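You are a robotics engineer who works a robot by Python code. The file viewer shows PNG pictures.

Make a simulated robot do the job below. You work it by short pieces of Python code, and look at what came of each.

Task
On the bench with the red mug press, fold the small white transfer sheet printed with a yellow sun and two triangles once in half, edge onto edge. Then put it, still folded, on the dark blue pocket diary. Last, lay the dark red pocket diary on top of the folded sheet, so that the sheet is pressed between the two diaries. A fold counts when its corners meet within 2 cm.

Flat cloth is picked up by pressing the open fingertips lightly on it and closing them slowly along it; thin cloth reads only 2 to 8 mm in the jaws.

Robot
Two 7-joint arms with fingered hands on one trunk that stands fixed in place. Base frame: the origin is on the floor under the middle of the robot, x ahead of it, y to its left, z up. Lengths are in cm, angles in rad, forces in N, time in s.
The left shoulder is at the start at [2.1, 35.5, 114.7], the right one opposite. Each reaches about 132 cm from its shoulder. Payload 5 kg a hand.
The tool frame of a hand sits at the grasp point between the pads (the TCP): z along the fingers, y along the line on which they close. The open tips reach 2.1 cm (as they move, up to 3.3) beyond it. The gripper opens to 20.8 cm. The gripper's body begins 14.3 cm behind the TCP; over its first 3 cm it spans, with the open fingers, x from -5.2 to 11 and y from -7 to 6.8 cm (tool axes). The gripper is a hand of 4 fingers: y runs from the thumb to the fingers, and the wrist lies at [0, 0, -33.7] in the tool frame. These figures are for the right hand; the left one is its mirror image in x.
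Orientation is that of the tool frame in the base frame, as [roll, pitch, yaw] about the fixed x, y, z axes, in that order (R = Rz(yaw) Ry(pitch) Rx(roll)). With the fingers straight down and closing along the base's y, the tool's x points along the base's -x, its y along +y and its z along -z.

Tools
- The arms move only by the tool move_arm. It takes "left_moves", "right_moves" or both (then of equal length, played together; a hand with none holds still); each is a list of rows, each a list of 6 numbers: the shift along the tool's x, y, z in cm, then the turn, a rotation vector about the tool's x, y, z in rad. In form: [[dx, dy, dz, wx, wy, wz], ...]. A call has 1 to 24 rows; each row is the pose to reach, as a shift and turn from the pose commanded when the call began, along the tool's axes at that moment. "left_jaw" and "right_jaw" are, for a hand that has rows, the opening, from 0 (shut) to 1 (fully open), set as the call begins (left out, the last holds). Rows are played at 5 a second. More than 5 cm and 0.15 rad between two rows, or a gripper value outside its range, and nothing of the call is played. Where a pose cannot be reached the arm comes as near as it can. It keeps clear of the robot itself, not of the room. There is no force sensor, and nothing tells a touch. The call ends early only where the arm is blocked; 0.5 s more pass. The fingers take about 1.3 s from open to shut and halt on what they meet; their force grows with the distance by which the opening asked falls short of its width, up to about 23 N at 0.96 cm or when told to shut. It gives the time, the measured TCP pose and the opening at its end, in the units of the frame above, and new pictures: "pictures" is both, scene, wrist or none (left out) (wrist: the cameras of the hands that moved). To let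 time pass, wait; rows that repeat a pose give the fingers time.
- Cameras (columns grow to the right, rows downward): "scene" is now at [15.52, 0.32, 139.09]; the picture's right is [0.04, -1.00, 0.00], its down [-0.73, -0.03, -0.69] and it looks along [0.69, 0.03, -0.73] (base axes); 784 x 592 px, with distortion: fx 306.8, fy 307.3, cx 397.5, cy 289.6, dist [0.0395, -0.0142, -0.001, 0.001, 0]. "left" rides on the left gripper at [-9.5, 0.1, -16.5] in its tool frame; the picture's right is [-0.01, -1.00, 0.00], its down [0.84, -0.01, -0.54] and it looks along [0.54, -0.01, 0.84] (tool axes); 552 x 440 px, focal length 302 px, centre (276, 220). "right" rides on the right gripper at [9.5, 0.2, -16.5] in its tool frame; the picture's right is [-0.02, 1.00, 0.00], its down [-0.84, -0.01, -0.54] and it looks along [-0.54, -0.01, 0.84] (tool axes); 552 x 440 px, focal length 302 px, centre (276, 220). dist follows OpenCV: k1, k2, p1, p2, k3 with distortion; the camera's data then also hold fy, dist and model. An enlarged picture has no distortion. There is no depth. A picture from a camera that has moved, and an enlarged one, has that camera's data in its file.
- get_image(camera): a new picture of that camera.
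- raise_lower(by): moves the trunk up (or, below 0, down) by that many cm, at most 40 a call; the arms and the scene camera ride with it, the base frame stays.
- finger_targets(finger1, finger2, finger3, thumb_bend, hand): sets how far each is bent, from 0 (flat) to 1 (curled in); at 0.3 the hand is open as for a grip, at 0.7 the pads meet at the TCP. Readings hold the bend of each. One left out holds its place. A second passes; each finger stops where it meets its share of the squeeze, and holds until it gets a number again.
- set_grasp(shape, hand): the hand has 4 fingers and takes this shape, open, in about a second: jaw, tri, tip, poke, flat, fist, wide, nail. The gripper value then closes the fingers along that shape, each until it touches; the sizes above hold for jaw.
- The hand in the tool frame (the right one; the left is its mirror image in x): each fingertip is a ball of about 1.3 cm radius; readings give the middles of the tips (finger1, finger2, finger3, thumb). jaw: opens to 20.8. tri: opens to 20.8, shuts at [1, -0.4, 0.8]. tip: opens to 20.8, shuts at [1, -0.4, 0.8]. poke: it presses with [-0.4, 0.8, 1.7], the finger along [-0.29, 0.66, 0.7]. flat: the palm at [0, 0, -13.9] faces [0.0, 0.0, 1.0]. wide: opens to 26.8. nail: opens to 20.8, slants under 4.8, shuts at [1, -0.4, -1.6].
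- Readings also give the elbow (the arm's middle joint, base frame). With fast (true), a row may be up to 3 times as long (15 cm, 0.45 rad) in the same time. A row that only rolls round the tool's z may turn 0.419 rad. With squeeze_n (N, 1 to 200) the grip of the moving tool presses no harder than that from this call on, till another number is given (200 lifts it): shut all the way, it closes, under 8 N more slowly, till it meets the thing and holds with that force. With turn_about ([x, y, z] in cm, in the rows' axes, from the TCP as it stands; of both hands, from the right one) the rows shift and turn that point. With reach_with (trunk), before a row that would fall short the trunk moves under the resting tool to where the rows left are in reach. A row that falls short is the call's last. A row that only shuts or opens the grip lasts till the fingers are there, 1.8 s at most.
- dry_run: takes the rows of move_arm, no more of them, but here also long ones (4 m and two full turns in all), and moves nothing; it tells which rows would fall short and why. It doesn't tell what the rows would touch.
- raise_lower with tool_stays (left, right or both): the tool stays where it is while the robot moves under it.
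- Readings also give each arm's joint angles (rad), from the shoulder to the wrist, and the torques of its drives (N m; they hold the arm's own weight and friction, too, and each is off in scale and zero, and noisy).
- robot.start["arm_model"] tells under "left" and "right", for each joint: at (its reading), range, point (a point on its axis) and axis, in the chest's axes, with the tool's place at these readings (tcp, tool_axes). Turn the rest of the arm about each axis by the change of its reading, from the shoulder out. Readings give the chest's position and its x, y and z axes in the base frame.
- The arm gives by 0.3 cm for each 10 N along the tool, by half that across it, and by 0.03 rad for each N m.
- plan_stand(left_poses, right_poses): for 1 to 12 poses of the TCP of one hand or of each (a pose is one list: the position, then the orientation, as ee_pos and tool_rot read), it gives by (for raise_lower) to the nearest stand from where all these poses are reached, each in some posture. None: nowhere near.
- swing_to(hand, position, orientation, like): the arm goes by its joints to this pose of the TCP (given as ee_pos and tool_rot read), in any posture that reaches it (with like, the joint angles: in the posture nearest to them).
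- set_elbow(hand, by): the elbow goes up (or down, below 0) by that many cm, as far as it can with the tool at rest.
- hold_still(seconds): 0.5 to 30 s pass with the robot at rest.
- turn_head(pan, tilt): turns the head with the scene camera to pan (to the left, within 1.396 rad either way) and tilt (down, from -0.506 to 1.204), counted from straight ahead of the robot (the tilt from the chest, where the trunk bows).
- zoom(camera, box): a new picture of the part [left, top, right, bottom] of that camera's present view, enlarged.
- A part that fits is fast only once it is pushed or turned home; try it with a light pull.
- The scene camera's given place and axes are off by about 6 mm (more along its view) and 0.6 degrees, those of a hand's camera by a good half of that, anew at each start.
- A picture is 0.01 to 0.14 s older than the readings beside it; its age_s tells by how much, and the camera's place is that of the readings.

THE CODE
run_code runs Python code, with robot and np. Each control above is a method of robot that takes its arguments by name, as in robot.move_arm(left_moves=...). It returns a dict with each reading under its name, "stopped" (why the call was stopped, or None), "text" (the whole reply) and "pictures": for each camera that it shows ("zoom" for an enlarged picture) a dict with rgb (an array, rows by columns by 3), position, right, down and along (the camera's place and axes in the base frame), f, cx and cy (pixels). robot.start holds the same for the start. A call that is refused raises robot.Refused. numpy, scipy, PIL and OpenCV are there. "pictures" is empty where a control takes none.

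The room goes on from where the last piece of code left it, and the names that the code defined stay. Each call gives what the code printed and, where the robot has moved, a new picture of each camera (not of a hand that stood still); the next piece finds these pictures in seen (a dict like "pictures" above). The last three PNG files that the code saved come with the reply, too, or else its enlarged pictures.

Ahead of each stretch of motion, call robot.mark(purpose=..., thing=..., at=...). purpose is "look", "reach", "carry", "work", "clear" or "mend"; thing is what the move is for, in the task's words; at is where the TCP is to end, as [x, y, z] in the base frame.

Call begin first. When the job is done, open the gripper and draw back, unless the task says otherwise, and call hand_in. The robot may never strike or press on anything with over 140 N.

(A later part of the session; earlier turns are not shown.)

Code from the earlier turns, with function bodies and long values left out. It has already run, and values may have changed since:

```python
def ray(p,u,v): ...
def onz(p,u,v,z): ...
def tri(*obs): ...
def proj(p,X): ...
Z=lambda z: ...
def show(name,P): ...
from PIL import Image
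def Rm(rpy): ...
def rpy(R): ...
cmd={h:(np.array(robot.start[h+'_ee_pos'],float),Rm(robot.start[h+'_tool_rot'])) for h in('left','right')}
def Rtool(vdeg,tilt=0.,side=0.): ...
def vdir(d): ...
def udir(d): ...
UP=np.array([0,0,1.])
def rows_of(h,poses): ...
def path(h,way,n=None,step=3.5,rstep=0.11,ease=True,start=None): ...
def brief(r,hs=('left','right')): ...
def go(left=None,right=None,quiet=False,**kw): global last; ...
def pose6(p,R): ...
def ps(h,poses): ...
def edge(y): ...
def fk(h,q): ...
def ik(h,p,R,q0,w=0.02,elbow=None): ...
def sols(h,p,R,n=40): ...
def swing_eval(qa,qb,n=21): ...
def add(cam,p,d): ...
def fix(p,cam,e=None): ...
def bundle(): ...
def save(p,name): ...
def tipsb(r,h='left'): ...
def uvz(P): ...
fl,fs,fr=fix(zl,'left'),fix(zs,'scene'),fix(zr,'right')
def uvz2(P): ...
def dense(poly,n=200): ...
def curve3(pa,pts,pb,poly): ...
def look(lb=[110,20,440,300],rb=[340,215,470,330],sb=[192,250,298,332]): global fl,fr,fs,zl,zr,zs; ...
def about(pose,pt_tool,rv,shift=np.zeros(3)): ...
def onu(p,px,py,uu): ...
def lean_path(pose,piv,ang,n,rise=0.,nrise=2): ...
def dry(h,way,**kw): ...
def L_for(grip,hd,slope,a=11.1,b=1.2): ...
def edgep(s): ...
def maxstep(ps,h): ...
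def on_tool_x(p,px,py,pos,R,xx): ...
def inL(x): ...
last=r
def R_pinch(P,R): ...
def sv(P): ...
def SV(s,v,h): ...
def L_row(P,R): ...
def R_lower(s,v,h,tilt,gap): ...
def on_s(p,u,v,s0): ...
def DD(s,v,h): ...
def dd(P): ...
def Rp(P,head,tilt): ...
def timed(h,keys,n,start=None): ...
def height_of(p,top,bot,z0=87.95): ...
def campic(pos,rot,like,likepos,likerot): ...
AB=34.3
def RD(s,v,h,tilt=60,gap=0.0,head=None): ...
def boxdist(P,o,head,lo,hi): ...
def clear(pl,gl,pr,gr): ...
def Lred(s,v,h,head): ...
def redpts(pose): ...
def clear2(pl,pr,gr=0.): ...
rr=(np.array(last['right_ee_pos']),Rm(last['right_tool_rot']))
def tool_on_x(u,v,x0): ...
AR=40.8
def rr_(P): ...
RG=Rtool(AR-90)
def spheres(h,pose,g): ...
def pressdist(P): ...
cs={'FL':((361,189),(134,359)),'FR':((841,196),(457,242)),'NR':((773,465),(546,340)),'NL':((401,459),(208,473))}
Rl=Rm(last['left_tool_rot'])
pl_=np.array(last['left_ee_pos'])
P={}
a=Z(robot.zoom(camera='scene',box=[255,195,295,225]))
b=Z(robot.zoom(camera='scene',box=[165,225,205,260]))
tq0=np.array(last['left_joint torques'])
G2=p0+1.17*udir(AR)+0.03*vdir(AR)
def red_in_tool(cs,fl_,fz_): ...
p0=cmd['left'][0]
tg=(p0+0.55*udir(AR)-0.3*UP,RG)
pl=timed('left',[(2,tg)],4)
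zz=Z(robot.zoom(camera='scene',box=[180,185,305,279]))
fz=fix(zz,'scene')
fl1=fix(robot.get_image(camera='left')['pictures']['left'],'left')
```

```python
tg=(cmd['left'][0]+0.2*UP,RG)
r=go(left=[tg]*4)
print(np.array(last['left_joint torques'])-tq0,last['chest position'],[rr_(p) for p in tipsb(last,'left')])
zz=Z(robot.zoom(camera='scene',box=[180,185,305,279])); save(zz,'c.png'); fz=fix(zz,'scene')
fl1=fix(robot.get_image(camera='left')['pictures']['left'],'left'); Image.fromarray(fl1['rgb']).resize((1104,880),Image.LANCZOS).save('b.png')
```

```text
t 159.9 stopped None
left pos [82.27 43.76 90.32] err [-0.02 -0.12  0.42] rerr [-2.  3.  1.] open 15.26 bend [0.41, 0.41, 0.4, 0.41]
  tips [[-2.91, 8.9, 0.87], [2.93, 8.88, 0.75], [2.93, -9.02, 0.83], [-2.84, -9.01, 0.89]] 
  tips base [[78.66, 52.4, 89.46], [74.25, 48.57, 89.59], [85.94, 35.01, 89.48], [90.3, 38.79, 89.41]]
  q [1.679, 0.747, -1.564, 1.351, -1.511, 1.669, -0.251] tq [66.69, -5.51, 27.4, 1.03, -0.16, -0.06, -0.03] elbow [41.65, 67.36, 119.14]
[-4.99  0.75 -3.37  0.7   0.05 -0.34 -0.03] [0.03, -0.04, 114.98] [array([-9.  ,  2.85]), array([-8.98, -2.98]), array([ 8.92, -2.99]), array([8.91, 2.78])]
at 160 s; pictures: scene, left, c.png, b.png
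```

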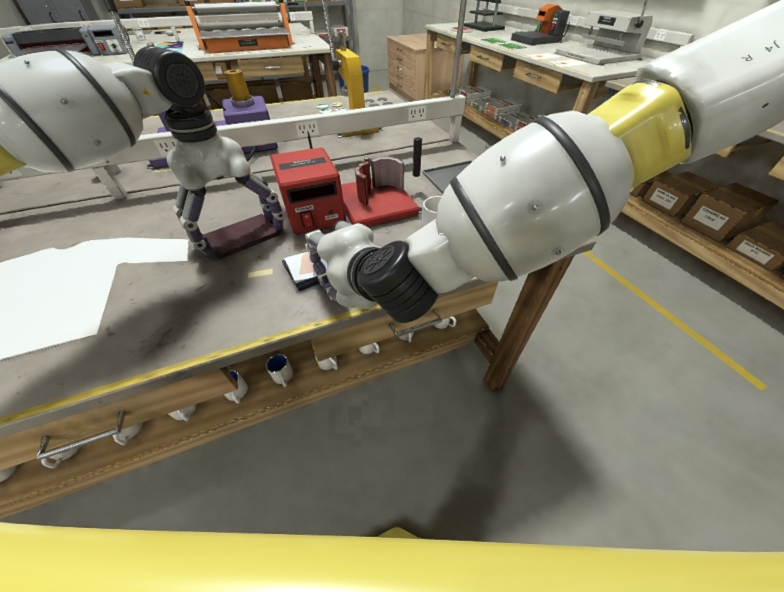

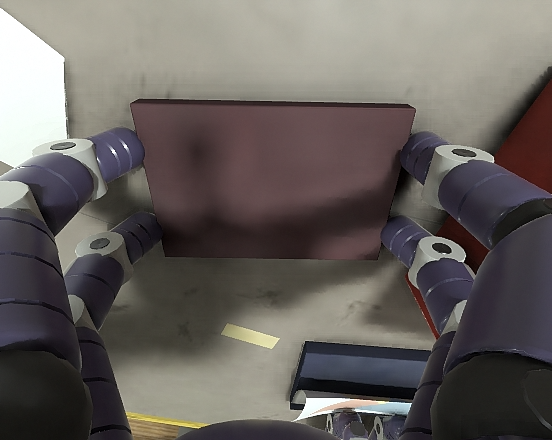

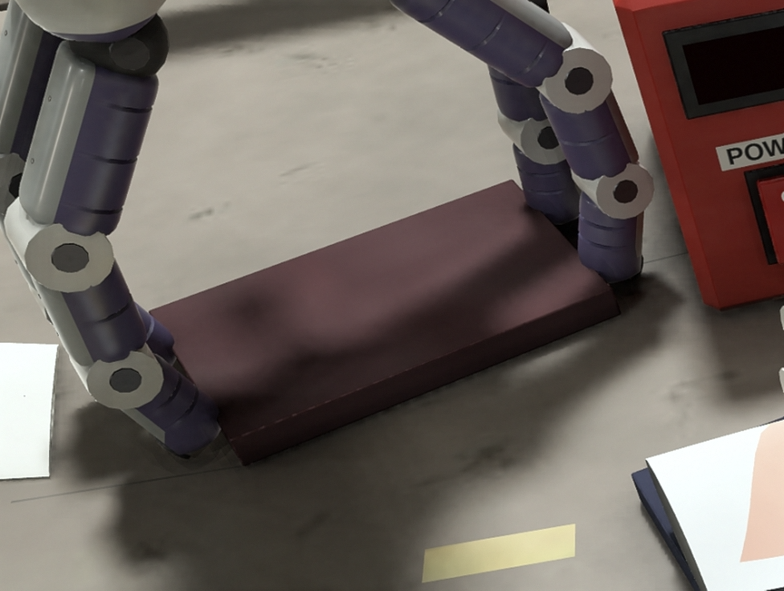

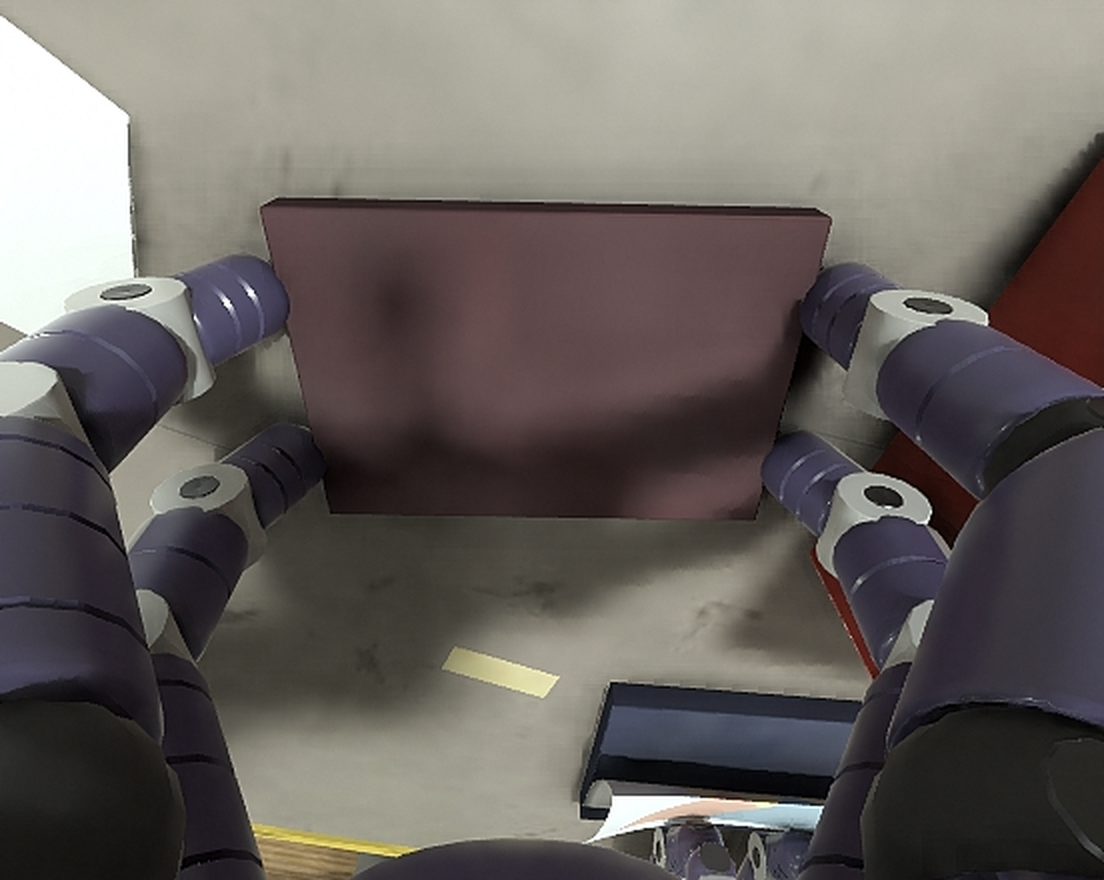

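```python
T=red_in_tool({'FL':((261,207),(149,311)),'FR':((831,219),(512,180)),'NR':((756,520),(612,288)),'NL':((329,514),(230,440))},fl1,fz)
TC=np.mean(list(T.values()),0); print(TC, (T['FR']+T['NR']-T['FL']-T['NL'])/2)
def Lred(s,v,h,head):
    R=Rtool(head-90); return (DD(s,5.5+v,h)-R@np.array([TC[0],TC[1],TC[2]+1.3]),R)
def redpts(pose):
    p,R=pose; return [p+R@np.array([TC[0]+x,TC[1]+y,z]) for y in np.linspace(-8,8,17) for x in(-5.5,0,5.5) for z in(1.05,2.35)]
def clear2(pl,pr,gr=0.):
    c=clear(pl,15.3,pr,gr); B=spheres('right',pr,gr); Q=redpts(pl)
    return np.round([c[0],c[1],min(np.linalg.norm(q-b)-rb for q in Q for b,rb in B),min(pressdist(q) for q in Q)],1)
p0=cmd['left'][0]; print(dd(p0))
n=12
kl=[(2.5,(p0+0.9*UP-0.3*udir(AR),RG)),(7,Lred(-15.0,17.2,-0.55,38.5)),(12,Lred(-15.3,12.4,-0.4,36.5))]
pl=timed('left',kl,n); print(maxstep(pl,'left'),dry('left',pl))
cl=np.array([clear2(p,rr) for p in pl]); print(clear2(cmd['left'],rr)); print(cl.T)
print([np.round(dd(q),1).tolist() for q in (redpts(pl[-1])[i] for i in (1,5,97,101))])
```

```text
FL [81.23 53.19 89.33] [-5.37  7.82  0.98] [0.01, 0.01]
FR [91.52 41.12 89.34] [-5.29 -8.04  0.95] [0.01, 0.01]
NR [83.31 34.04 89.44] [ 5.56 -8.04  0.88] [0.0, 0.0]
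NL [72.93 46.13 89.43] [5.52 7.89 0.92] [0.04, 0.04]
[ 0.11 -0.09  0.93] [  0.06 -15.89  -0.03]
[-13.53  27.89   0.65]
(np.float64(1.4898304413886485), 0.011770741910055279) every row is in reach
[19.7  0.6 19.4  3.5]
[[19.8 19.8 19.6 18.7 17.4 15.9 14.6 13.4 12.1 10.9 10.   9.7]
 [ 0.7  0.8  0.9  1.   1.2  1.3  1.5  2.1  2.4  2.2  2.1  2.1]
 [19.3 19.2 19.  18.2 16.9 15.5 14.4 13.3 12.1 11.1 10.3 10. ]
 [ 3.6  3.8  3.9  4.   4.4  5.2  5.7  5.6  5.7  6.   6.3  6.2]]
[[-7.5, 23.7, -0.5], [-7.1, 12.7, -0.5], [-23.5, 23.1, -0.5], [-23.1, 12.1, -0.5]]
at 160 s; pictures: scene
```

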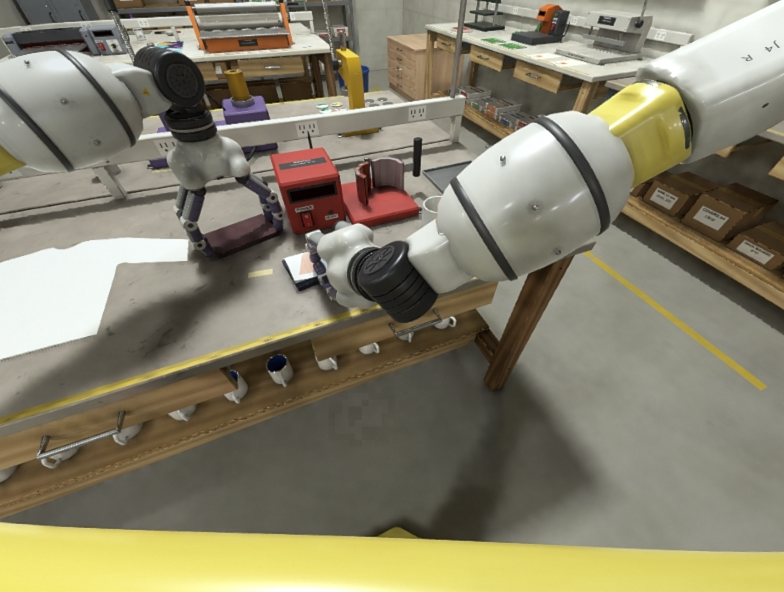

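```python
TC[2]=1.03
kl=[(2.5,(p0+1.0*UP-0.3*udir(AR),RG)),(7,Lred(-15.0,17.2,-0.55,38.5)),(12,Lred(-15.3,12.4,-0.4,36.5))]
pl=timed('left',kl,n)
ref=Z(robot.zoom(camera='left',box=[110,80,440,280]))['rgb']
robot.mark(purpose='carry',thing='dark red pocket diary',at=pl[-1][0].tolist())
r=go(left=pl)
now=Z(robot.zoom(camera='left',box=[110,80,440,280]))['rgb']
Image.fromarray(np.vstack([ref,now])).resize((1104,1760)).save('b.png')
zz=Z(robot.zoom(camera='scene',box=[190,205,325,307])); save(zz,'c.png'); fz=fix(zz,'scene')
```

```text
t 162.8 stopped None
left pos [73.17 39.94 91.18] err [0.11 0.09 0.  ] rerr [-1. -0.  3.] open 15.23 bend [0.41, 0.41, 0.4, 0.41]
  tips [[-2.91, 8.9, 0.87], [2.93, 8.88, 0.75], [2.93, -9.02, 0.83], [-2.84, -9.01, 0.89]] 
  tips base [[70.25, 48.84, 90.32], [65.55, 45.36, 90.44], [76.15, 30.94, 90.34], [80.79, 34.36, 90.28]]
  q [1.716, 0.846, -1.573, 1.651, -1.468, 1.669, -0.127] tq [65.63, -6.14, 33.25, -0.17, -0.21, 0.15, -0.05] elbow [38.24, 71.33, 120.02]
at 163 s; pictures: scene, left, b.png, c.png
```

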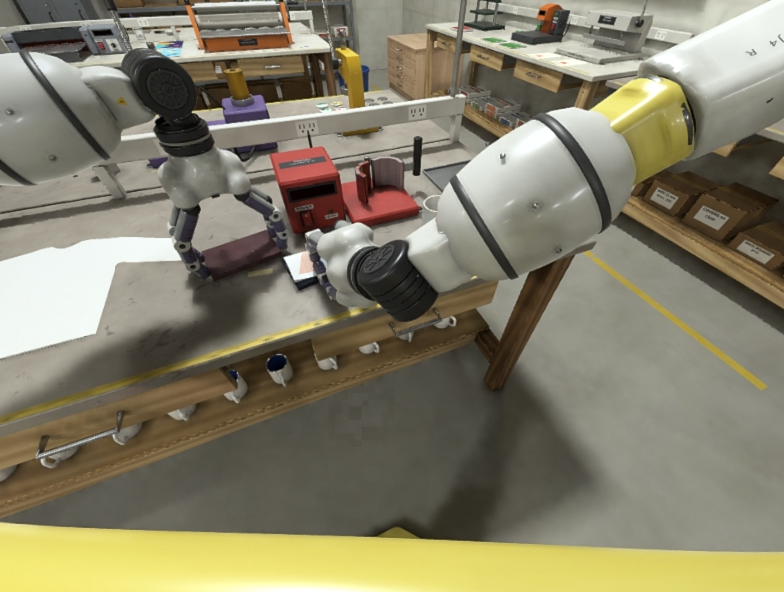

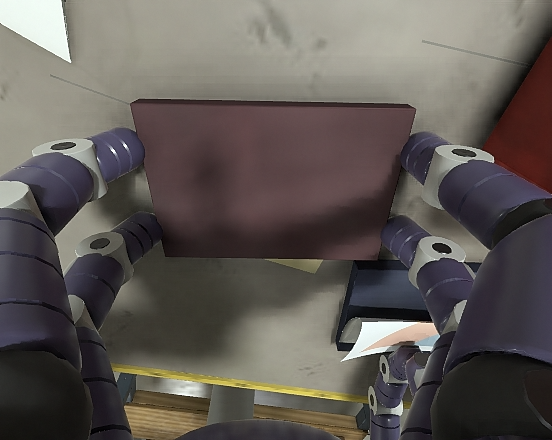

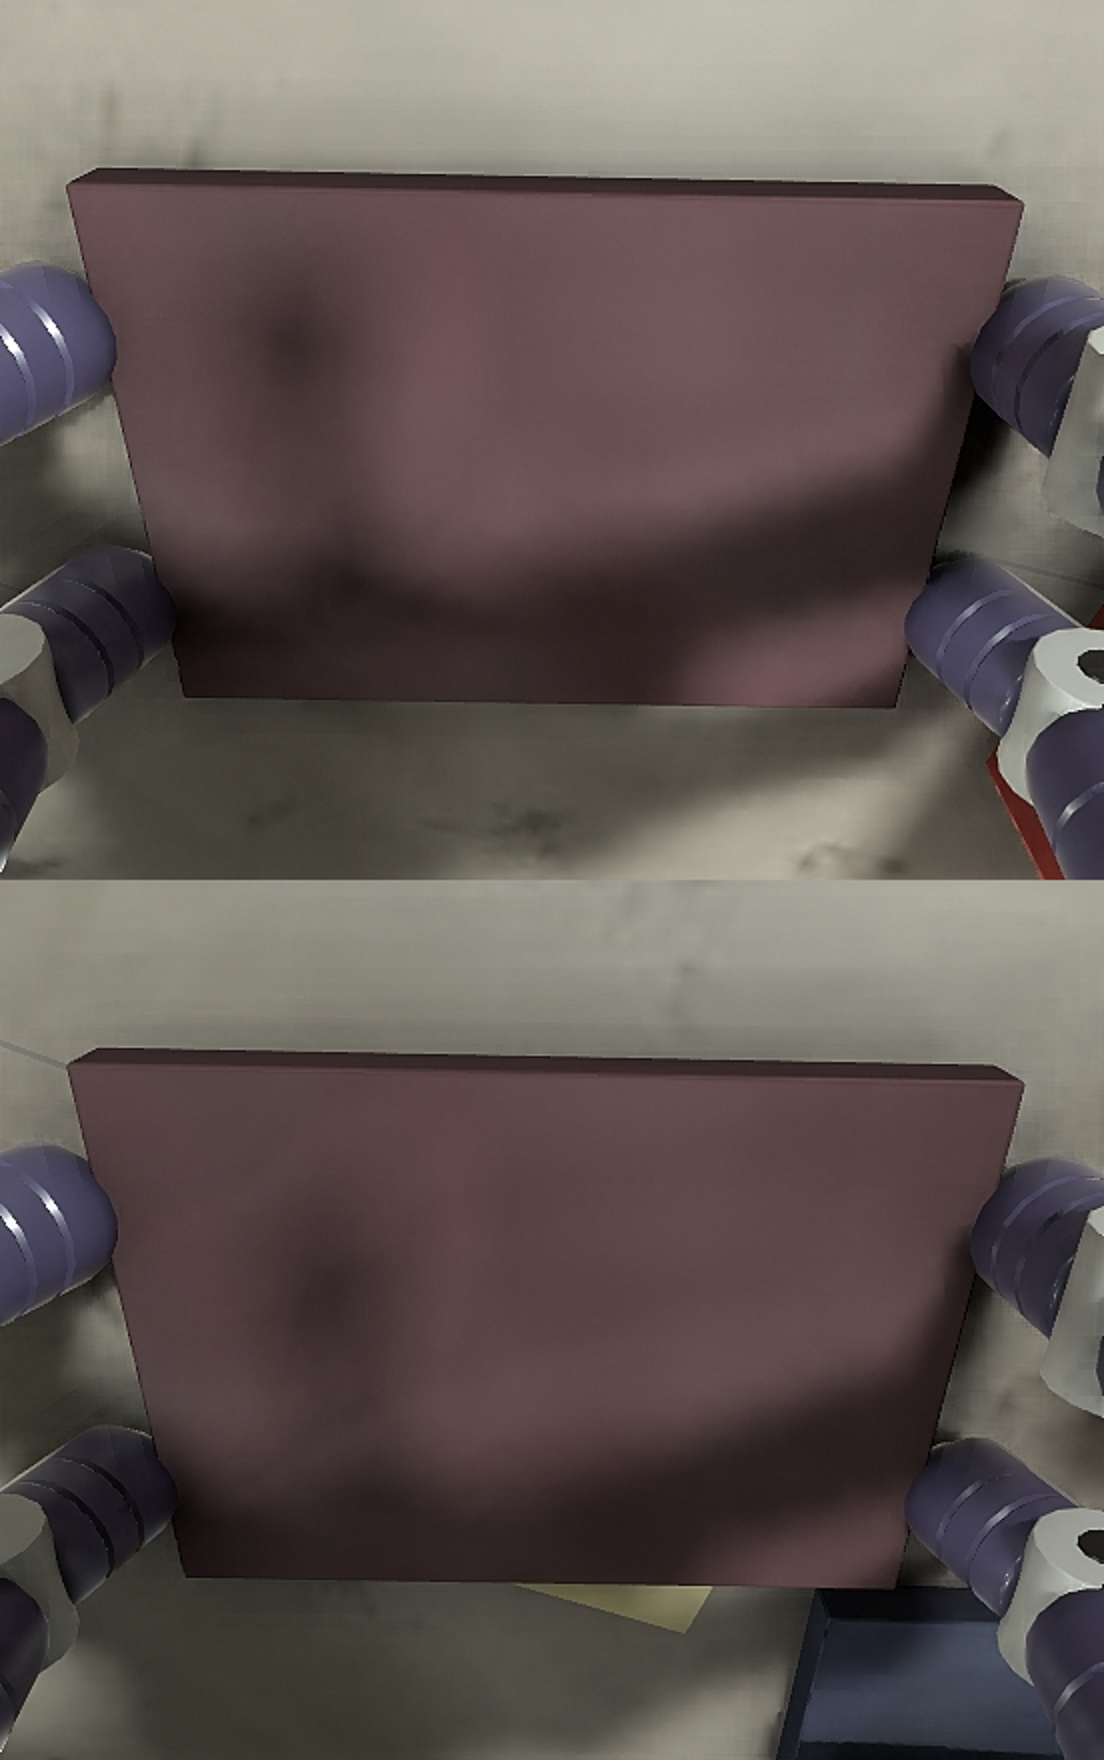

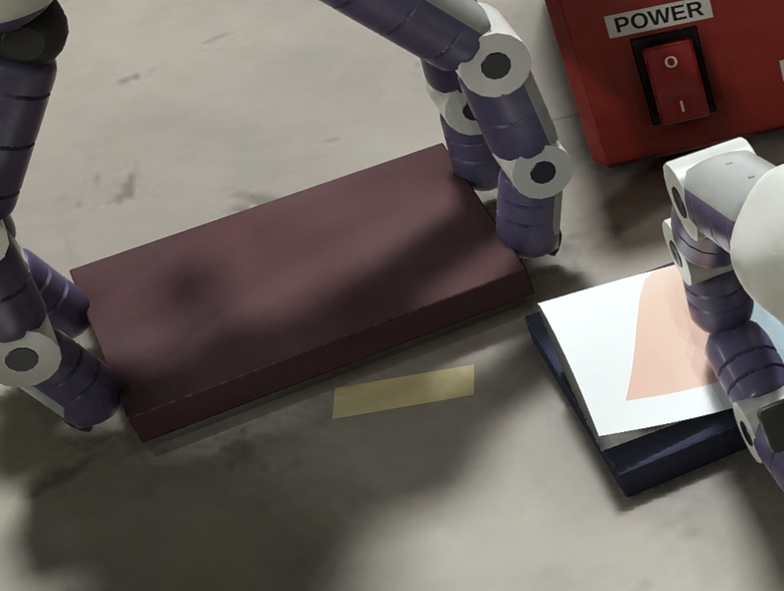

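```python
n=20
HB=AB-0.3
kl=[(4,Lred(-15.0,11.6,2.2,36)),(8,Lred(-13.0,7.6,3.9,35)),(13,Lred(-7.0,5.7,4.0,HB)),(20,Lred(-0.2,5.5,3.5,HB))]
pl=timed('left',kl,n); print(maxstep(pl,'left'),dry('left',pl))
cl=np.array([clear2(p,rr) for p in pl]); print(cl.T)
assert cl[:,[1,3]].min()>1.5 and cl[:,[0,2]].min()>0.6
robot.mark(purpose='carry',thing='dark red pocket diary',at=pl[-1][0].tolist())
r=go(left=pl)
print(last['chest position'],np.array([dd(p) for p in tipsb(last,'right')]))
look(lb=[110,80,440,343],rb=[150,20,400,340],sb=[255,215,365,298])
```

```text
(np.float64(1.4306314734463474), 0.004847135129936078) every row is in reach
[[9.6 9.4 9.  8.6 7.8 6.6 5.2 4.2 3.5 3.1 3.  2.7 2.1 1.9 1.9 2.3 2.8 3.3 3.8 3.9]
 [2.1 2.  1.9 1.9 1.9 2.3 3.  3.5 3.5 3.5 3.5 3.7 3.7 3.7 3.7 3.9 4.  3.8 3.7 3.6]
 [9.8 9.5 9.1 8.7 7.9 6.7 5.4 4.1 3.1 2.2 1.6 1.3 1.1 0.9 0.8 0.8 0.8 0.9 0.9 0.9]
 [6.2 6.1 5.9 5.7 5.4 4.9 4.6 4.3 4.  3.9 3.2 2.8 2.8 2.8 2.7 2.7 2.6 2.6 2.6 2.6]]
t 167.2 stopped None
left pos [75.94 23.57 94.95] err [ 0.06  0.09 -0.13] rerr [ 4. -2.  5.] open 15.23 bend [0.41, 0.41, 0.4, 0.41]
  tips [[-2.91, 8.9, 0.87], [2.93, 8.88, 0.75], [2.93, -9.02, 0.83], [-2.84, -9.01, 0.89]] 
  tips base [[73.42, 32.59, 94.05], [68.58, 29.33, 94.16], [78.51, 14.44, 94.15], [83.31, 17.65, 94.1]]
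  q [1.731, 0.569, -1.527, 1.524, -1.443, 1.702, -0.014] tq [72.13, -2.51, 32.01, 0.19, -0.42, 0.1, 0.03] elbow [46.67, 59.71, 122.06]
[0.1, 0.0, 114.68] [[ 3.9   2.15  2.15]
 [-1.86  2.18  2.22]
 [-1.93  3.12  3.78]
 [ 3.88  3.14  3.78]]
at 167 s; pictures: scene, left, a.png, b.png, c.png
```

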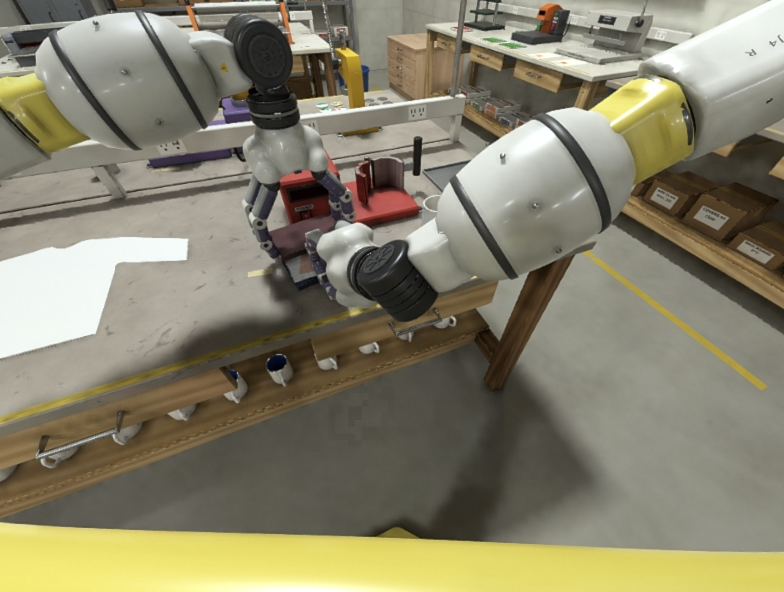

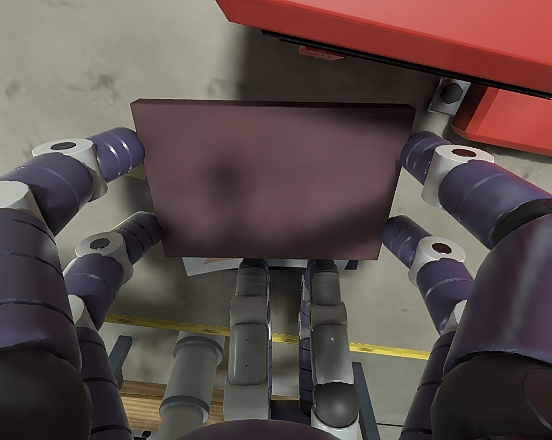

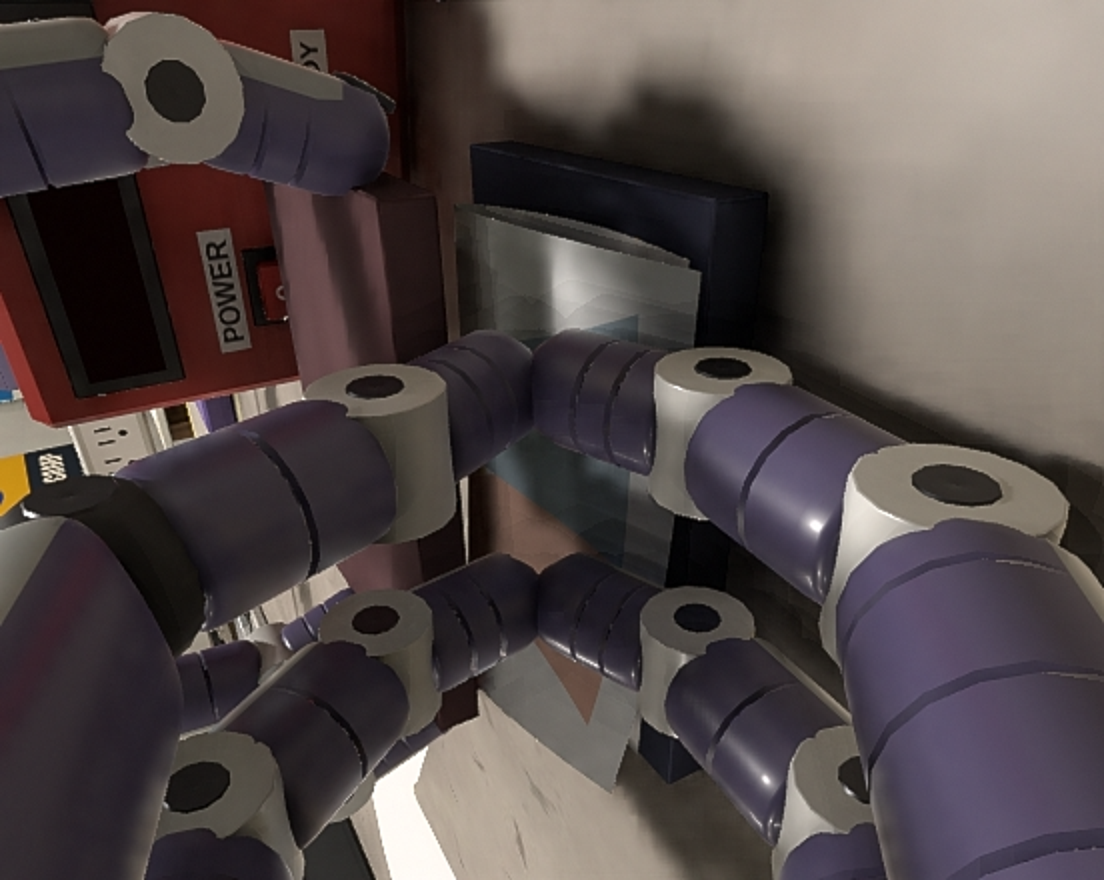

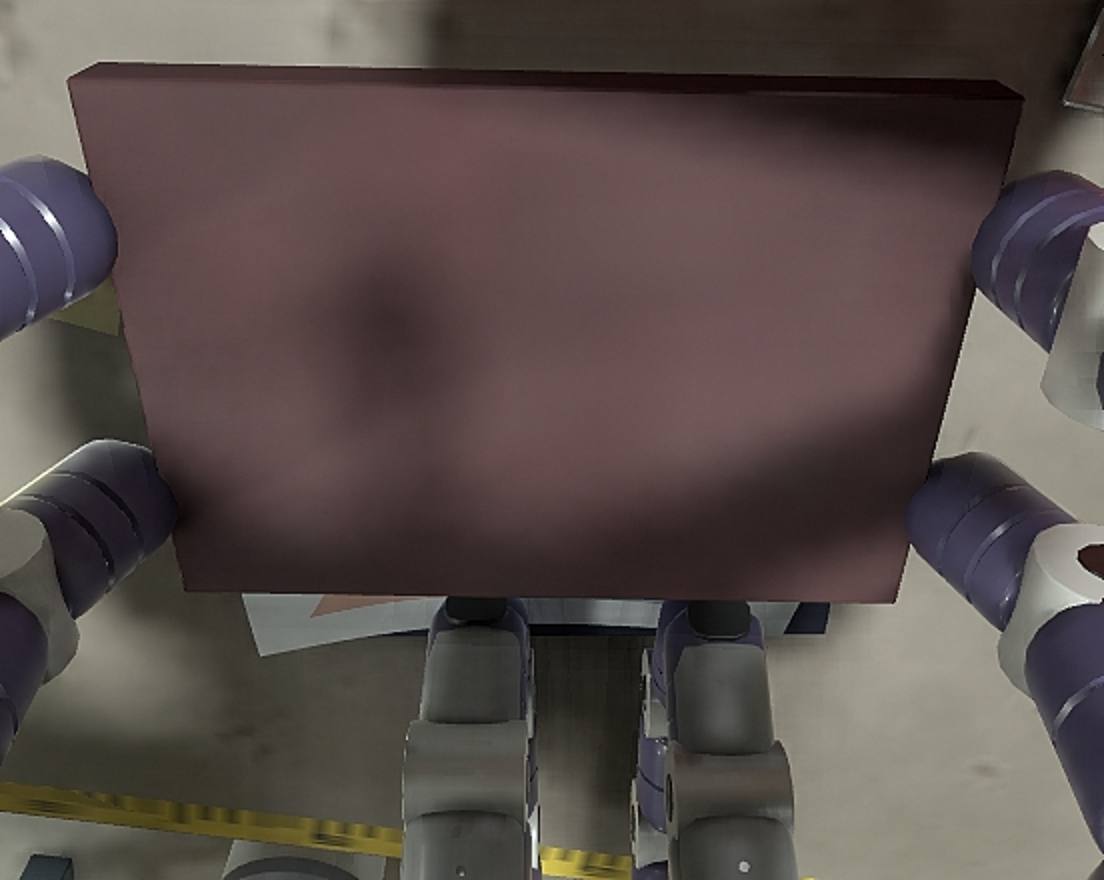

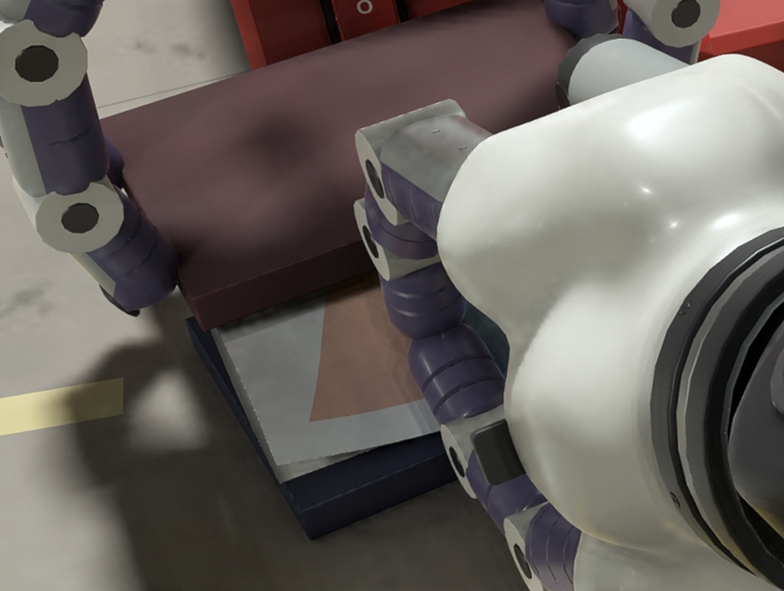

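```python
X,e=tri((fs,195,298),(fl,184/2,590/2)); print('red NL top',dd(X),e)
X,e=tri((fr,383/2,201/2),(fl,895/2,603/2)); print('red NR top',dd(X),e)
X,e=tri((fs,276,464),(fl,262/2,657/2)); print('sheet topL',dd(X),e); TL=X
print('sheet botL',dd(onz(fs,282,484,89.4)),np.linalg.norm(TL-onz(fs,282,484,89.4)))
print('blue scene',[dd(onz(fs,u,v,z)) for u,v,z in ((185,320,89.25),(304,511,89.25),(311,540,87.95))])
print('blue NR left',dd(onz(fl,826/2,633/2,89.25)),'near edge',dd(onz(fl,540/2,636/2,89.25)))
X,e=tri((fr,715/2,199/2),(fl,826/2,633/2)); print('blue NR',dd(X),e)
Rl=Rm(last['left_tool_rot']); pl_=np.array(last['left_ee_pos'])
print('red by hand',[np.round(dd(q),2).tolist() for q in (redpts((pl_,Rl))[i] for i in (1,5,97,101))])
```

```text
red NL top [-8.18  6.03  4.84] [0.1, 0.1]
red NR top [7.5  5.92 5.1 ] [0.04, 0.04]
sheet topL [-8.05  1.05  1.65] [0.02, 0.02]
sheet botL [-7.97  1.73  0.15] 1.6457648889524283
blue scene [array([-8.01, 11.27,  0.  ]), array([-7.78,  0.37,  0.  ]), array([-7.86,  0.39, -1.3 ])]
blue NR left [7.98 0.49 0.  ] near edge [-0.42  0.36  0.  ]
blue NR [7.84 0.68 0.23] [0.06, 0.06]
red by hand [[7.83, 16.53, 3.39], [7.72, 5.53, 3.37], [-8.17, 16.69, 3.33], [-8.28, 5.69, 3.31]]
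at 167 s; pictures: none, as the robot has not moved
```

```python
n=13
tl=Lred(-0.05,5.1,0.6,HB)
pl=timed('left',[(3,Lred(-0.1,5.45,1.9,HB)),(6,tl)],n)
pr=timed('right',[(6,cmd['right']),(8.5,RD(1.0,1.6,3.3)),(13,RD(2.0,-4.0,5.0))],n)
print(dry('left',pl),dry('right',pr))
print(np.array([clear2(a,(b[0]+0.6*UP,b[1])) for a,b in zip(pl,pr)]).T)
tq0=np.array(last['left_joint torques'])
robot.mark(purpose='carry',thing='dark red pocket diary',at=tl[0].tolist())
r=go(left=pl,right=pr)
print(last['chest position'],np.array(last['left_joint torques'])-tq0)
look(lb=[110,80,440,343],rb=[170,50,400,340],sb=[255,225,365,308])
```

```text
every row is in reach every row is in reach
[[4.  4.  4.  4.  4.1 4.1 4.1 4.  4.  4.8 6.1 7.4 8. ]
 [3.6 3.7 3.7 3.8 3.8 3.6 3.6 3.6 3.6 3.6 3.6 3.6 3.6]
 [0.8 0.7 0.8 1.  1.2 1.3 1.8 2.3 3.  4.4 6.2 7.7 8.4]
 [2.6 2.6 2.6 2.7 2.9 2.9 2.9 2.9 2.9 2.9 2.9 2.9 2.9]]
t 170.6 stopped None
left pos [75.66 23.13 92.13] err [ 0.03 -0.   -0.05] rerr [ 5. -2.  5.] open 15.23 bend [0.41, 0.41, 0.4, 0.41]
  tips [[-2.91, 8.9, 0.87], [2.93, 8.88, 0.75], [2.93, -9.02, 0.83], [-2.84, -9.01, 0.89]] 
  tips base [[73.14, 32.15, 91.22], [68.3, 28.89, 91.33], [78.23, 14.0, 91.34], [83.03, 17.21, 91.29]]
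  q [1.716, 0.574, -1.562, 1.55, -1.454, 1.656, 0.0] tq [72.81, -2.58, 32.71, -0.7, -0.2, 0.18, -0.17] elbow [46.37, 60.28, 121.14]
right pos [64.65 12.92 95.86] err [ 0.01 -0.12  0.07] rerr [ 1. -5.  1.] open 0.0 bend [0.71, 0.71, 0.7, 0.7]
  tips [[2.98, 0.92, 0.81], [-2.89, 0.75, 0.78], [-2.96, -1.07, 0.81], [2.85, -1.07, 0.81]] 
  tips base [[66.54, 10.61, 94.65], [63.26, 15.47, 94.83], [63.99, 16.06, 96.39], [67.28, 11.27, 96.37]]
  q [2.126, 0.187, -2.103, 2.227, -2.63, 0.997, 2.028] tq [50.51, 5.91, 15.67, -17.4, -2.91, 1.86, -0.09] elbow [46.21, -41.9, 139.92]
[0.08, -0.0, 114.76] [ 0.68 -0.07  0.7  -0.89  0.22  0.08 -0.2 ]
at 171 s; pictures: scene, right, left, a.png, b.png, c.png
```

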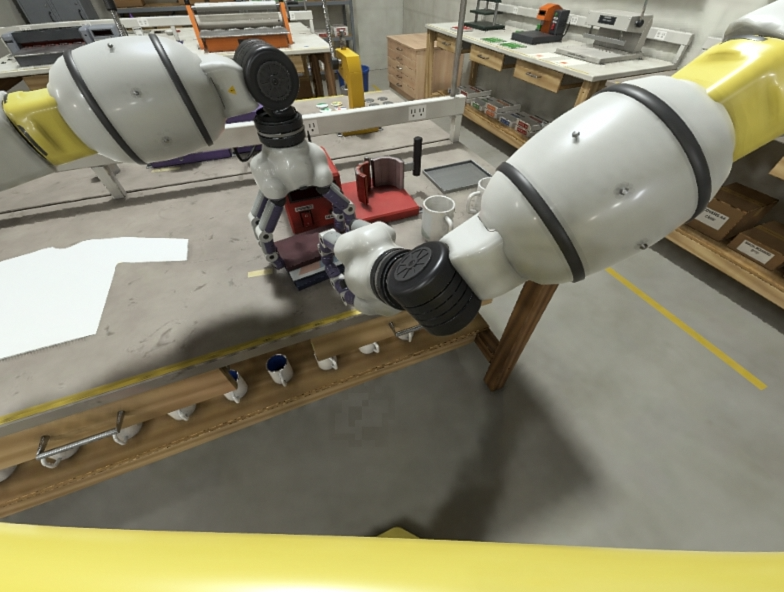

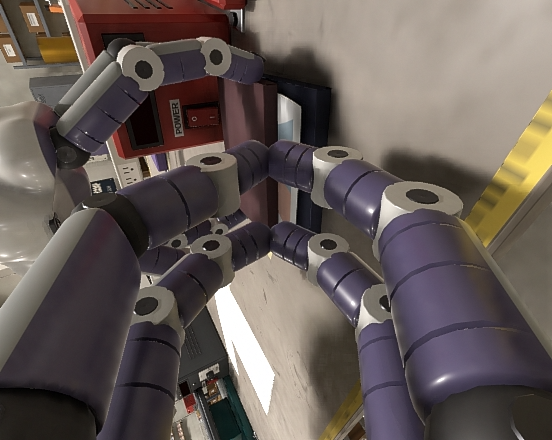

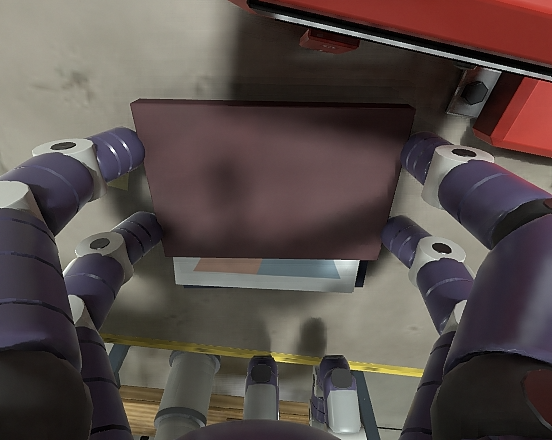

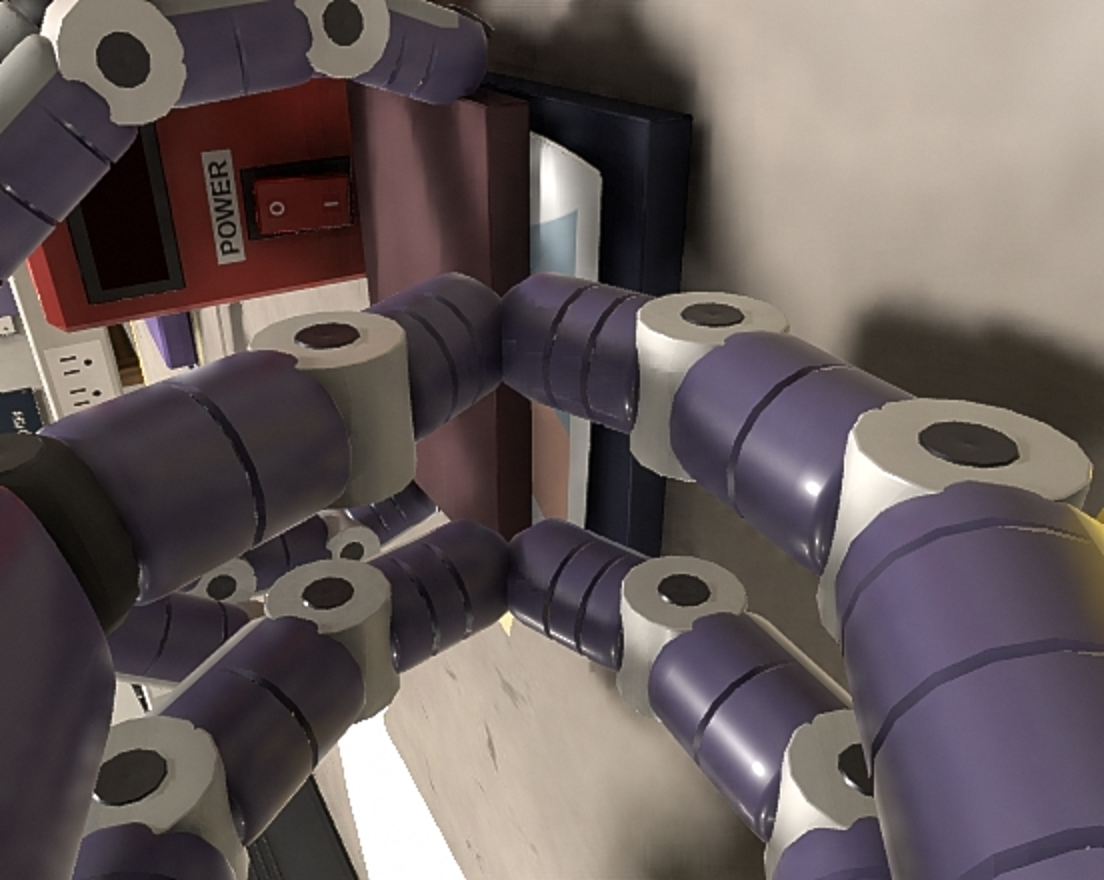

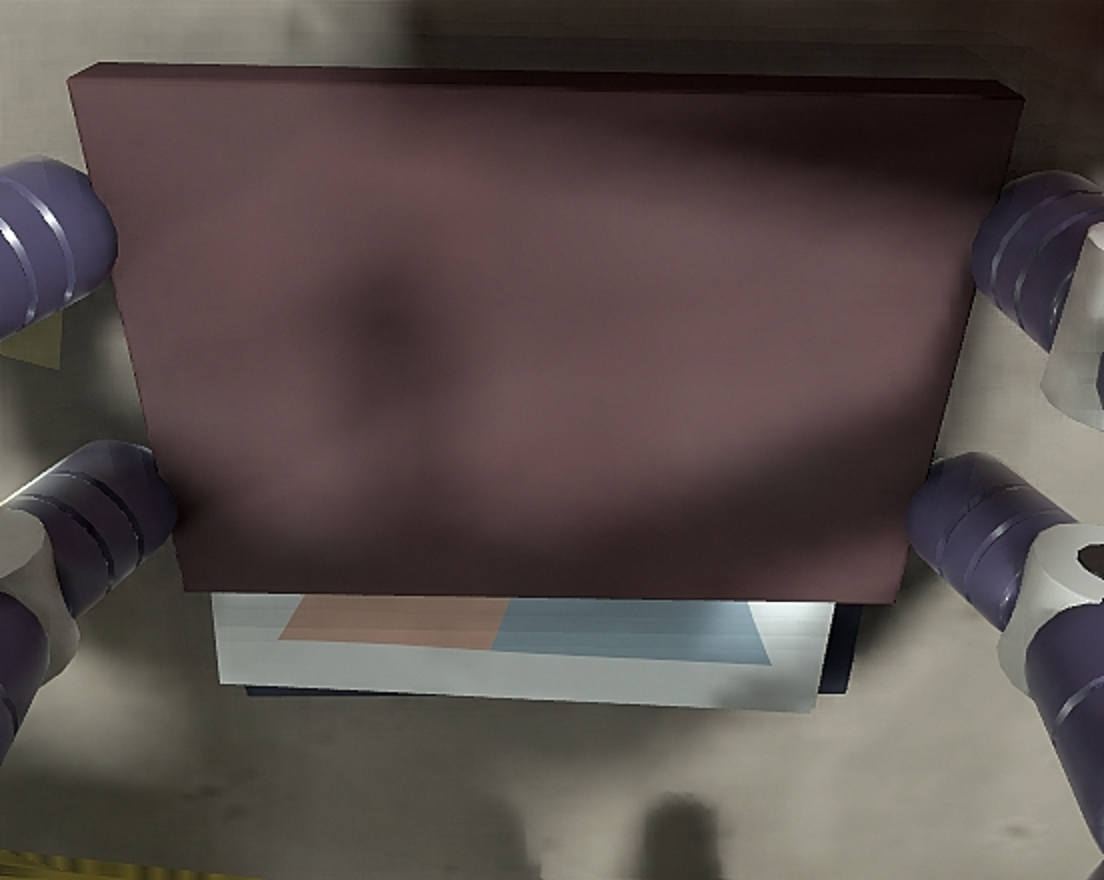

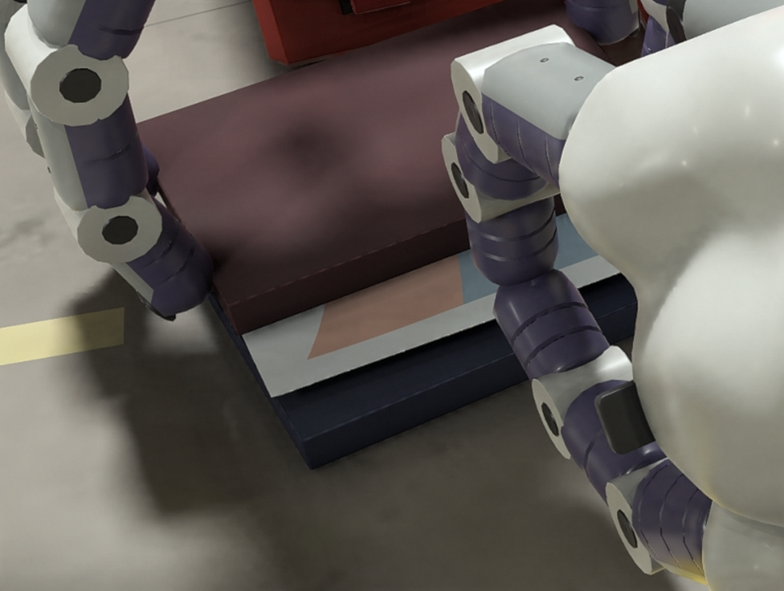

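```python
X,e=tri((fs,270,397),(fl,220/2,684/2)); print('sheet L',dd(X),e)
X,e=tri((fr,602/2,176/2),(fl,810/2,713/2)); print('sheet R',dd(X),e)
X,e=tri((fs,231,306),(fl,184/2,590/2)); print('red NL top',dd(X),e)
X,e=tri((fr,487/2,107/2),(fl,895/2,603/2)); print('red NR top',dd(X),e)
X,e=tri((fs,305,440),(fl,247/2,695/2)); print('blue NL',dd(X),e)
X,e=tri((fr,651/2,122/2),(fl,846/2,693/2)); print('blue NR',dd(X),e)
z=Z(robot.zoom(camera='scene',box=[275,255,315,285])); save(z,'c.png')
z=Z(robot.zoom(camera='right',box=[255,70,340,138])); Image.fromarray(z['rgb']).resize((1104,880)).save('a.png')
```

```text
sheet L [-8.16  1.68  1.05] [0.02, 0.02]
sheet R [6.67 0.98 1.37] [0.08, 0.08]
red NL top [-7.99  5.42  1.92] [0.06, 0.06]
red NR top [7.76 5.35 2.25] [0.08, 0.08]
blue NL [-7.84  0.33  0.09] [0.07, 0.07]
blue NR [7.9  0.58 0.27] [0.1, 0.1]
at 171 s; pictures: c.png, a.png
```

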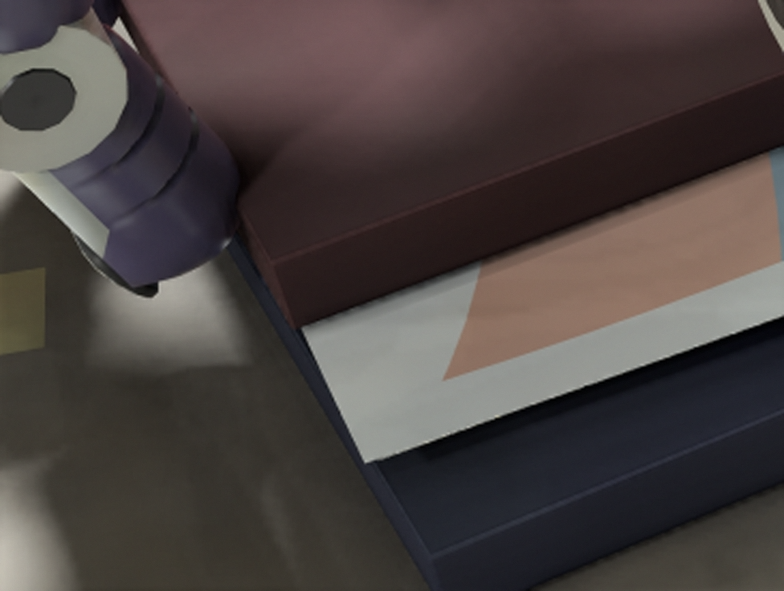

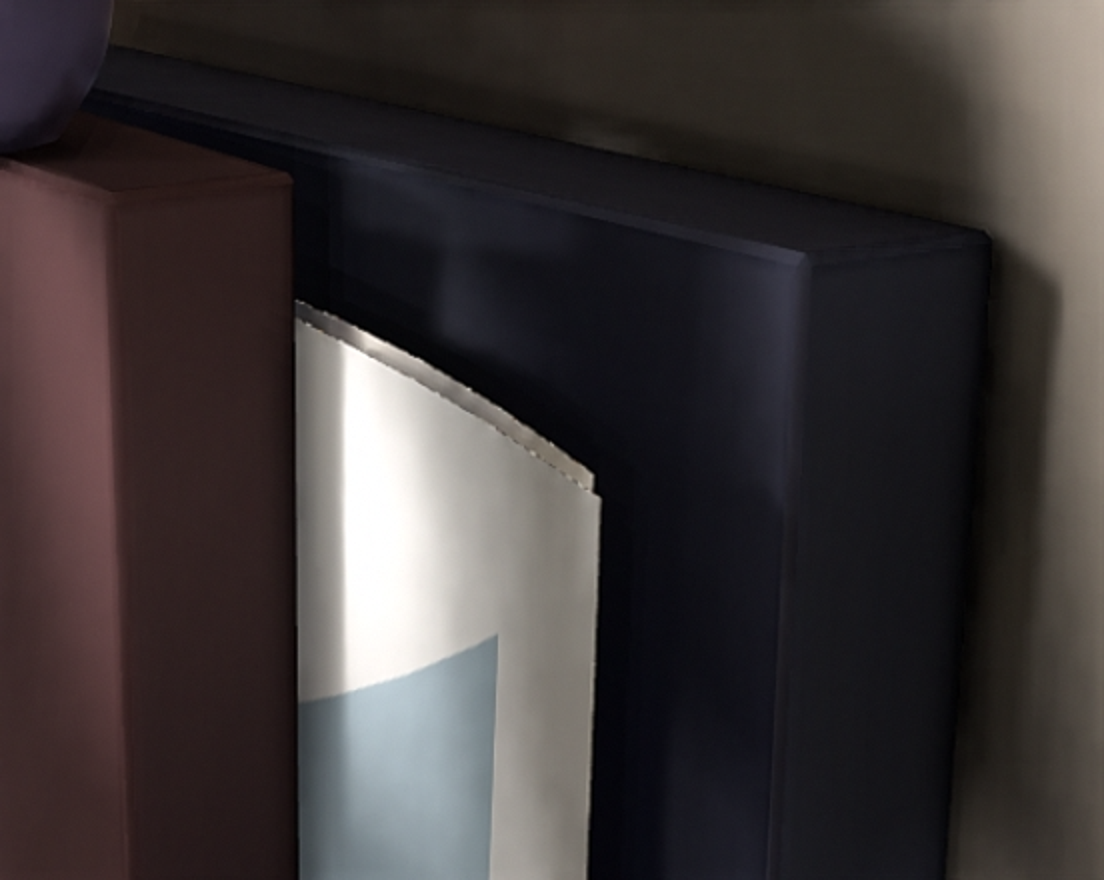

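```python
n=6
tl=Lred(-0.05,2.7,1.2,HB+0.3)
pl=timed('left',[(2.5,Lred(-0.05,4.4,1.0,HB)),(6,tl)],n)
robot.mark(purpose='carry',thing='dark red pocket diary',at=Lred(0,0.1,0.1,AB)[0].tolist())
r=go(left=pl)
print(last['chest position'],np.array(last['left_joint torques'])-tq0)
look(lb=[110,80,440,343],rb=[230,60,360,164],sb=[265,240,345,300])
```

```text
t 172.3 stopped None
left pos [73.61 21.81 92.67] err [-0.04  0.03 -0.11] rerr [-2.  1. -1.] open 15.23 bend [0.41, 0.41, 0.4, 0.41]
  tips [[-2.91, 8.9, 0.87], [2.93, 8.88, 0.75], [2.93, -9.02, 0.83], [-2.84, -9.01, 0.89]] 
  tips base [[70.99, 30.8, 91.81], [66.18, 27.49, 91.94], [76.28, 12.71, 91.83], [81.04, 15.97, 91.76]]
  q [1.723, 0.572, -1.553, 1.593, -1.44, 1.667, 0.056] tq [70.61, -2.37, 32.19, -0.91, -0.29, 0.3, -0.1] elbow [46.31, 59.7, 121.65]
[0.07, -0.01, 114.76] [-1.52  0.14  0.18 -1.1   0.13  0.2  -0.13]
at 172 s; pictures: scene, left, a.png, b.png, c.png
```

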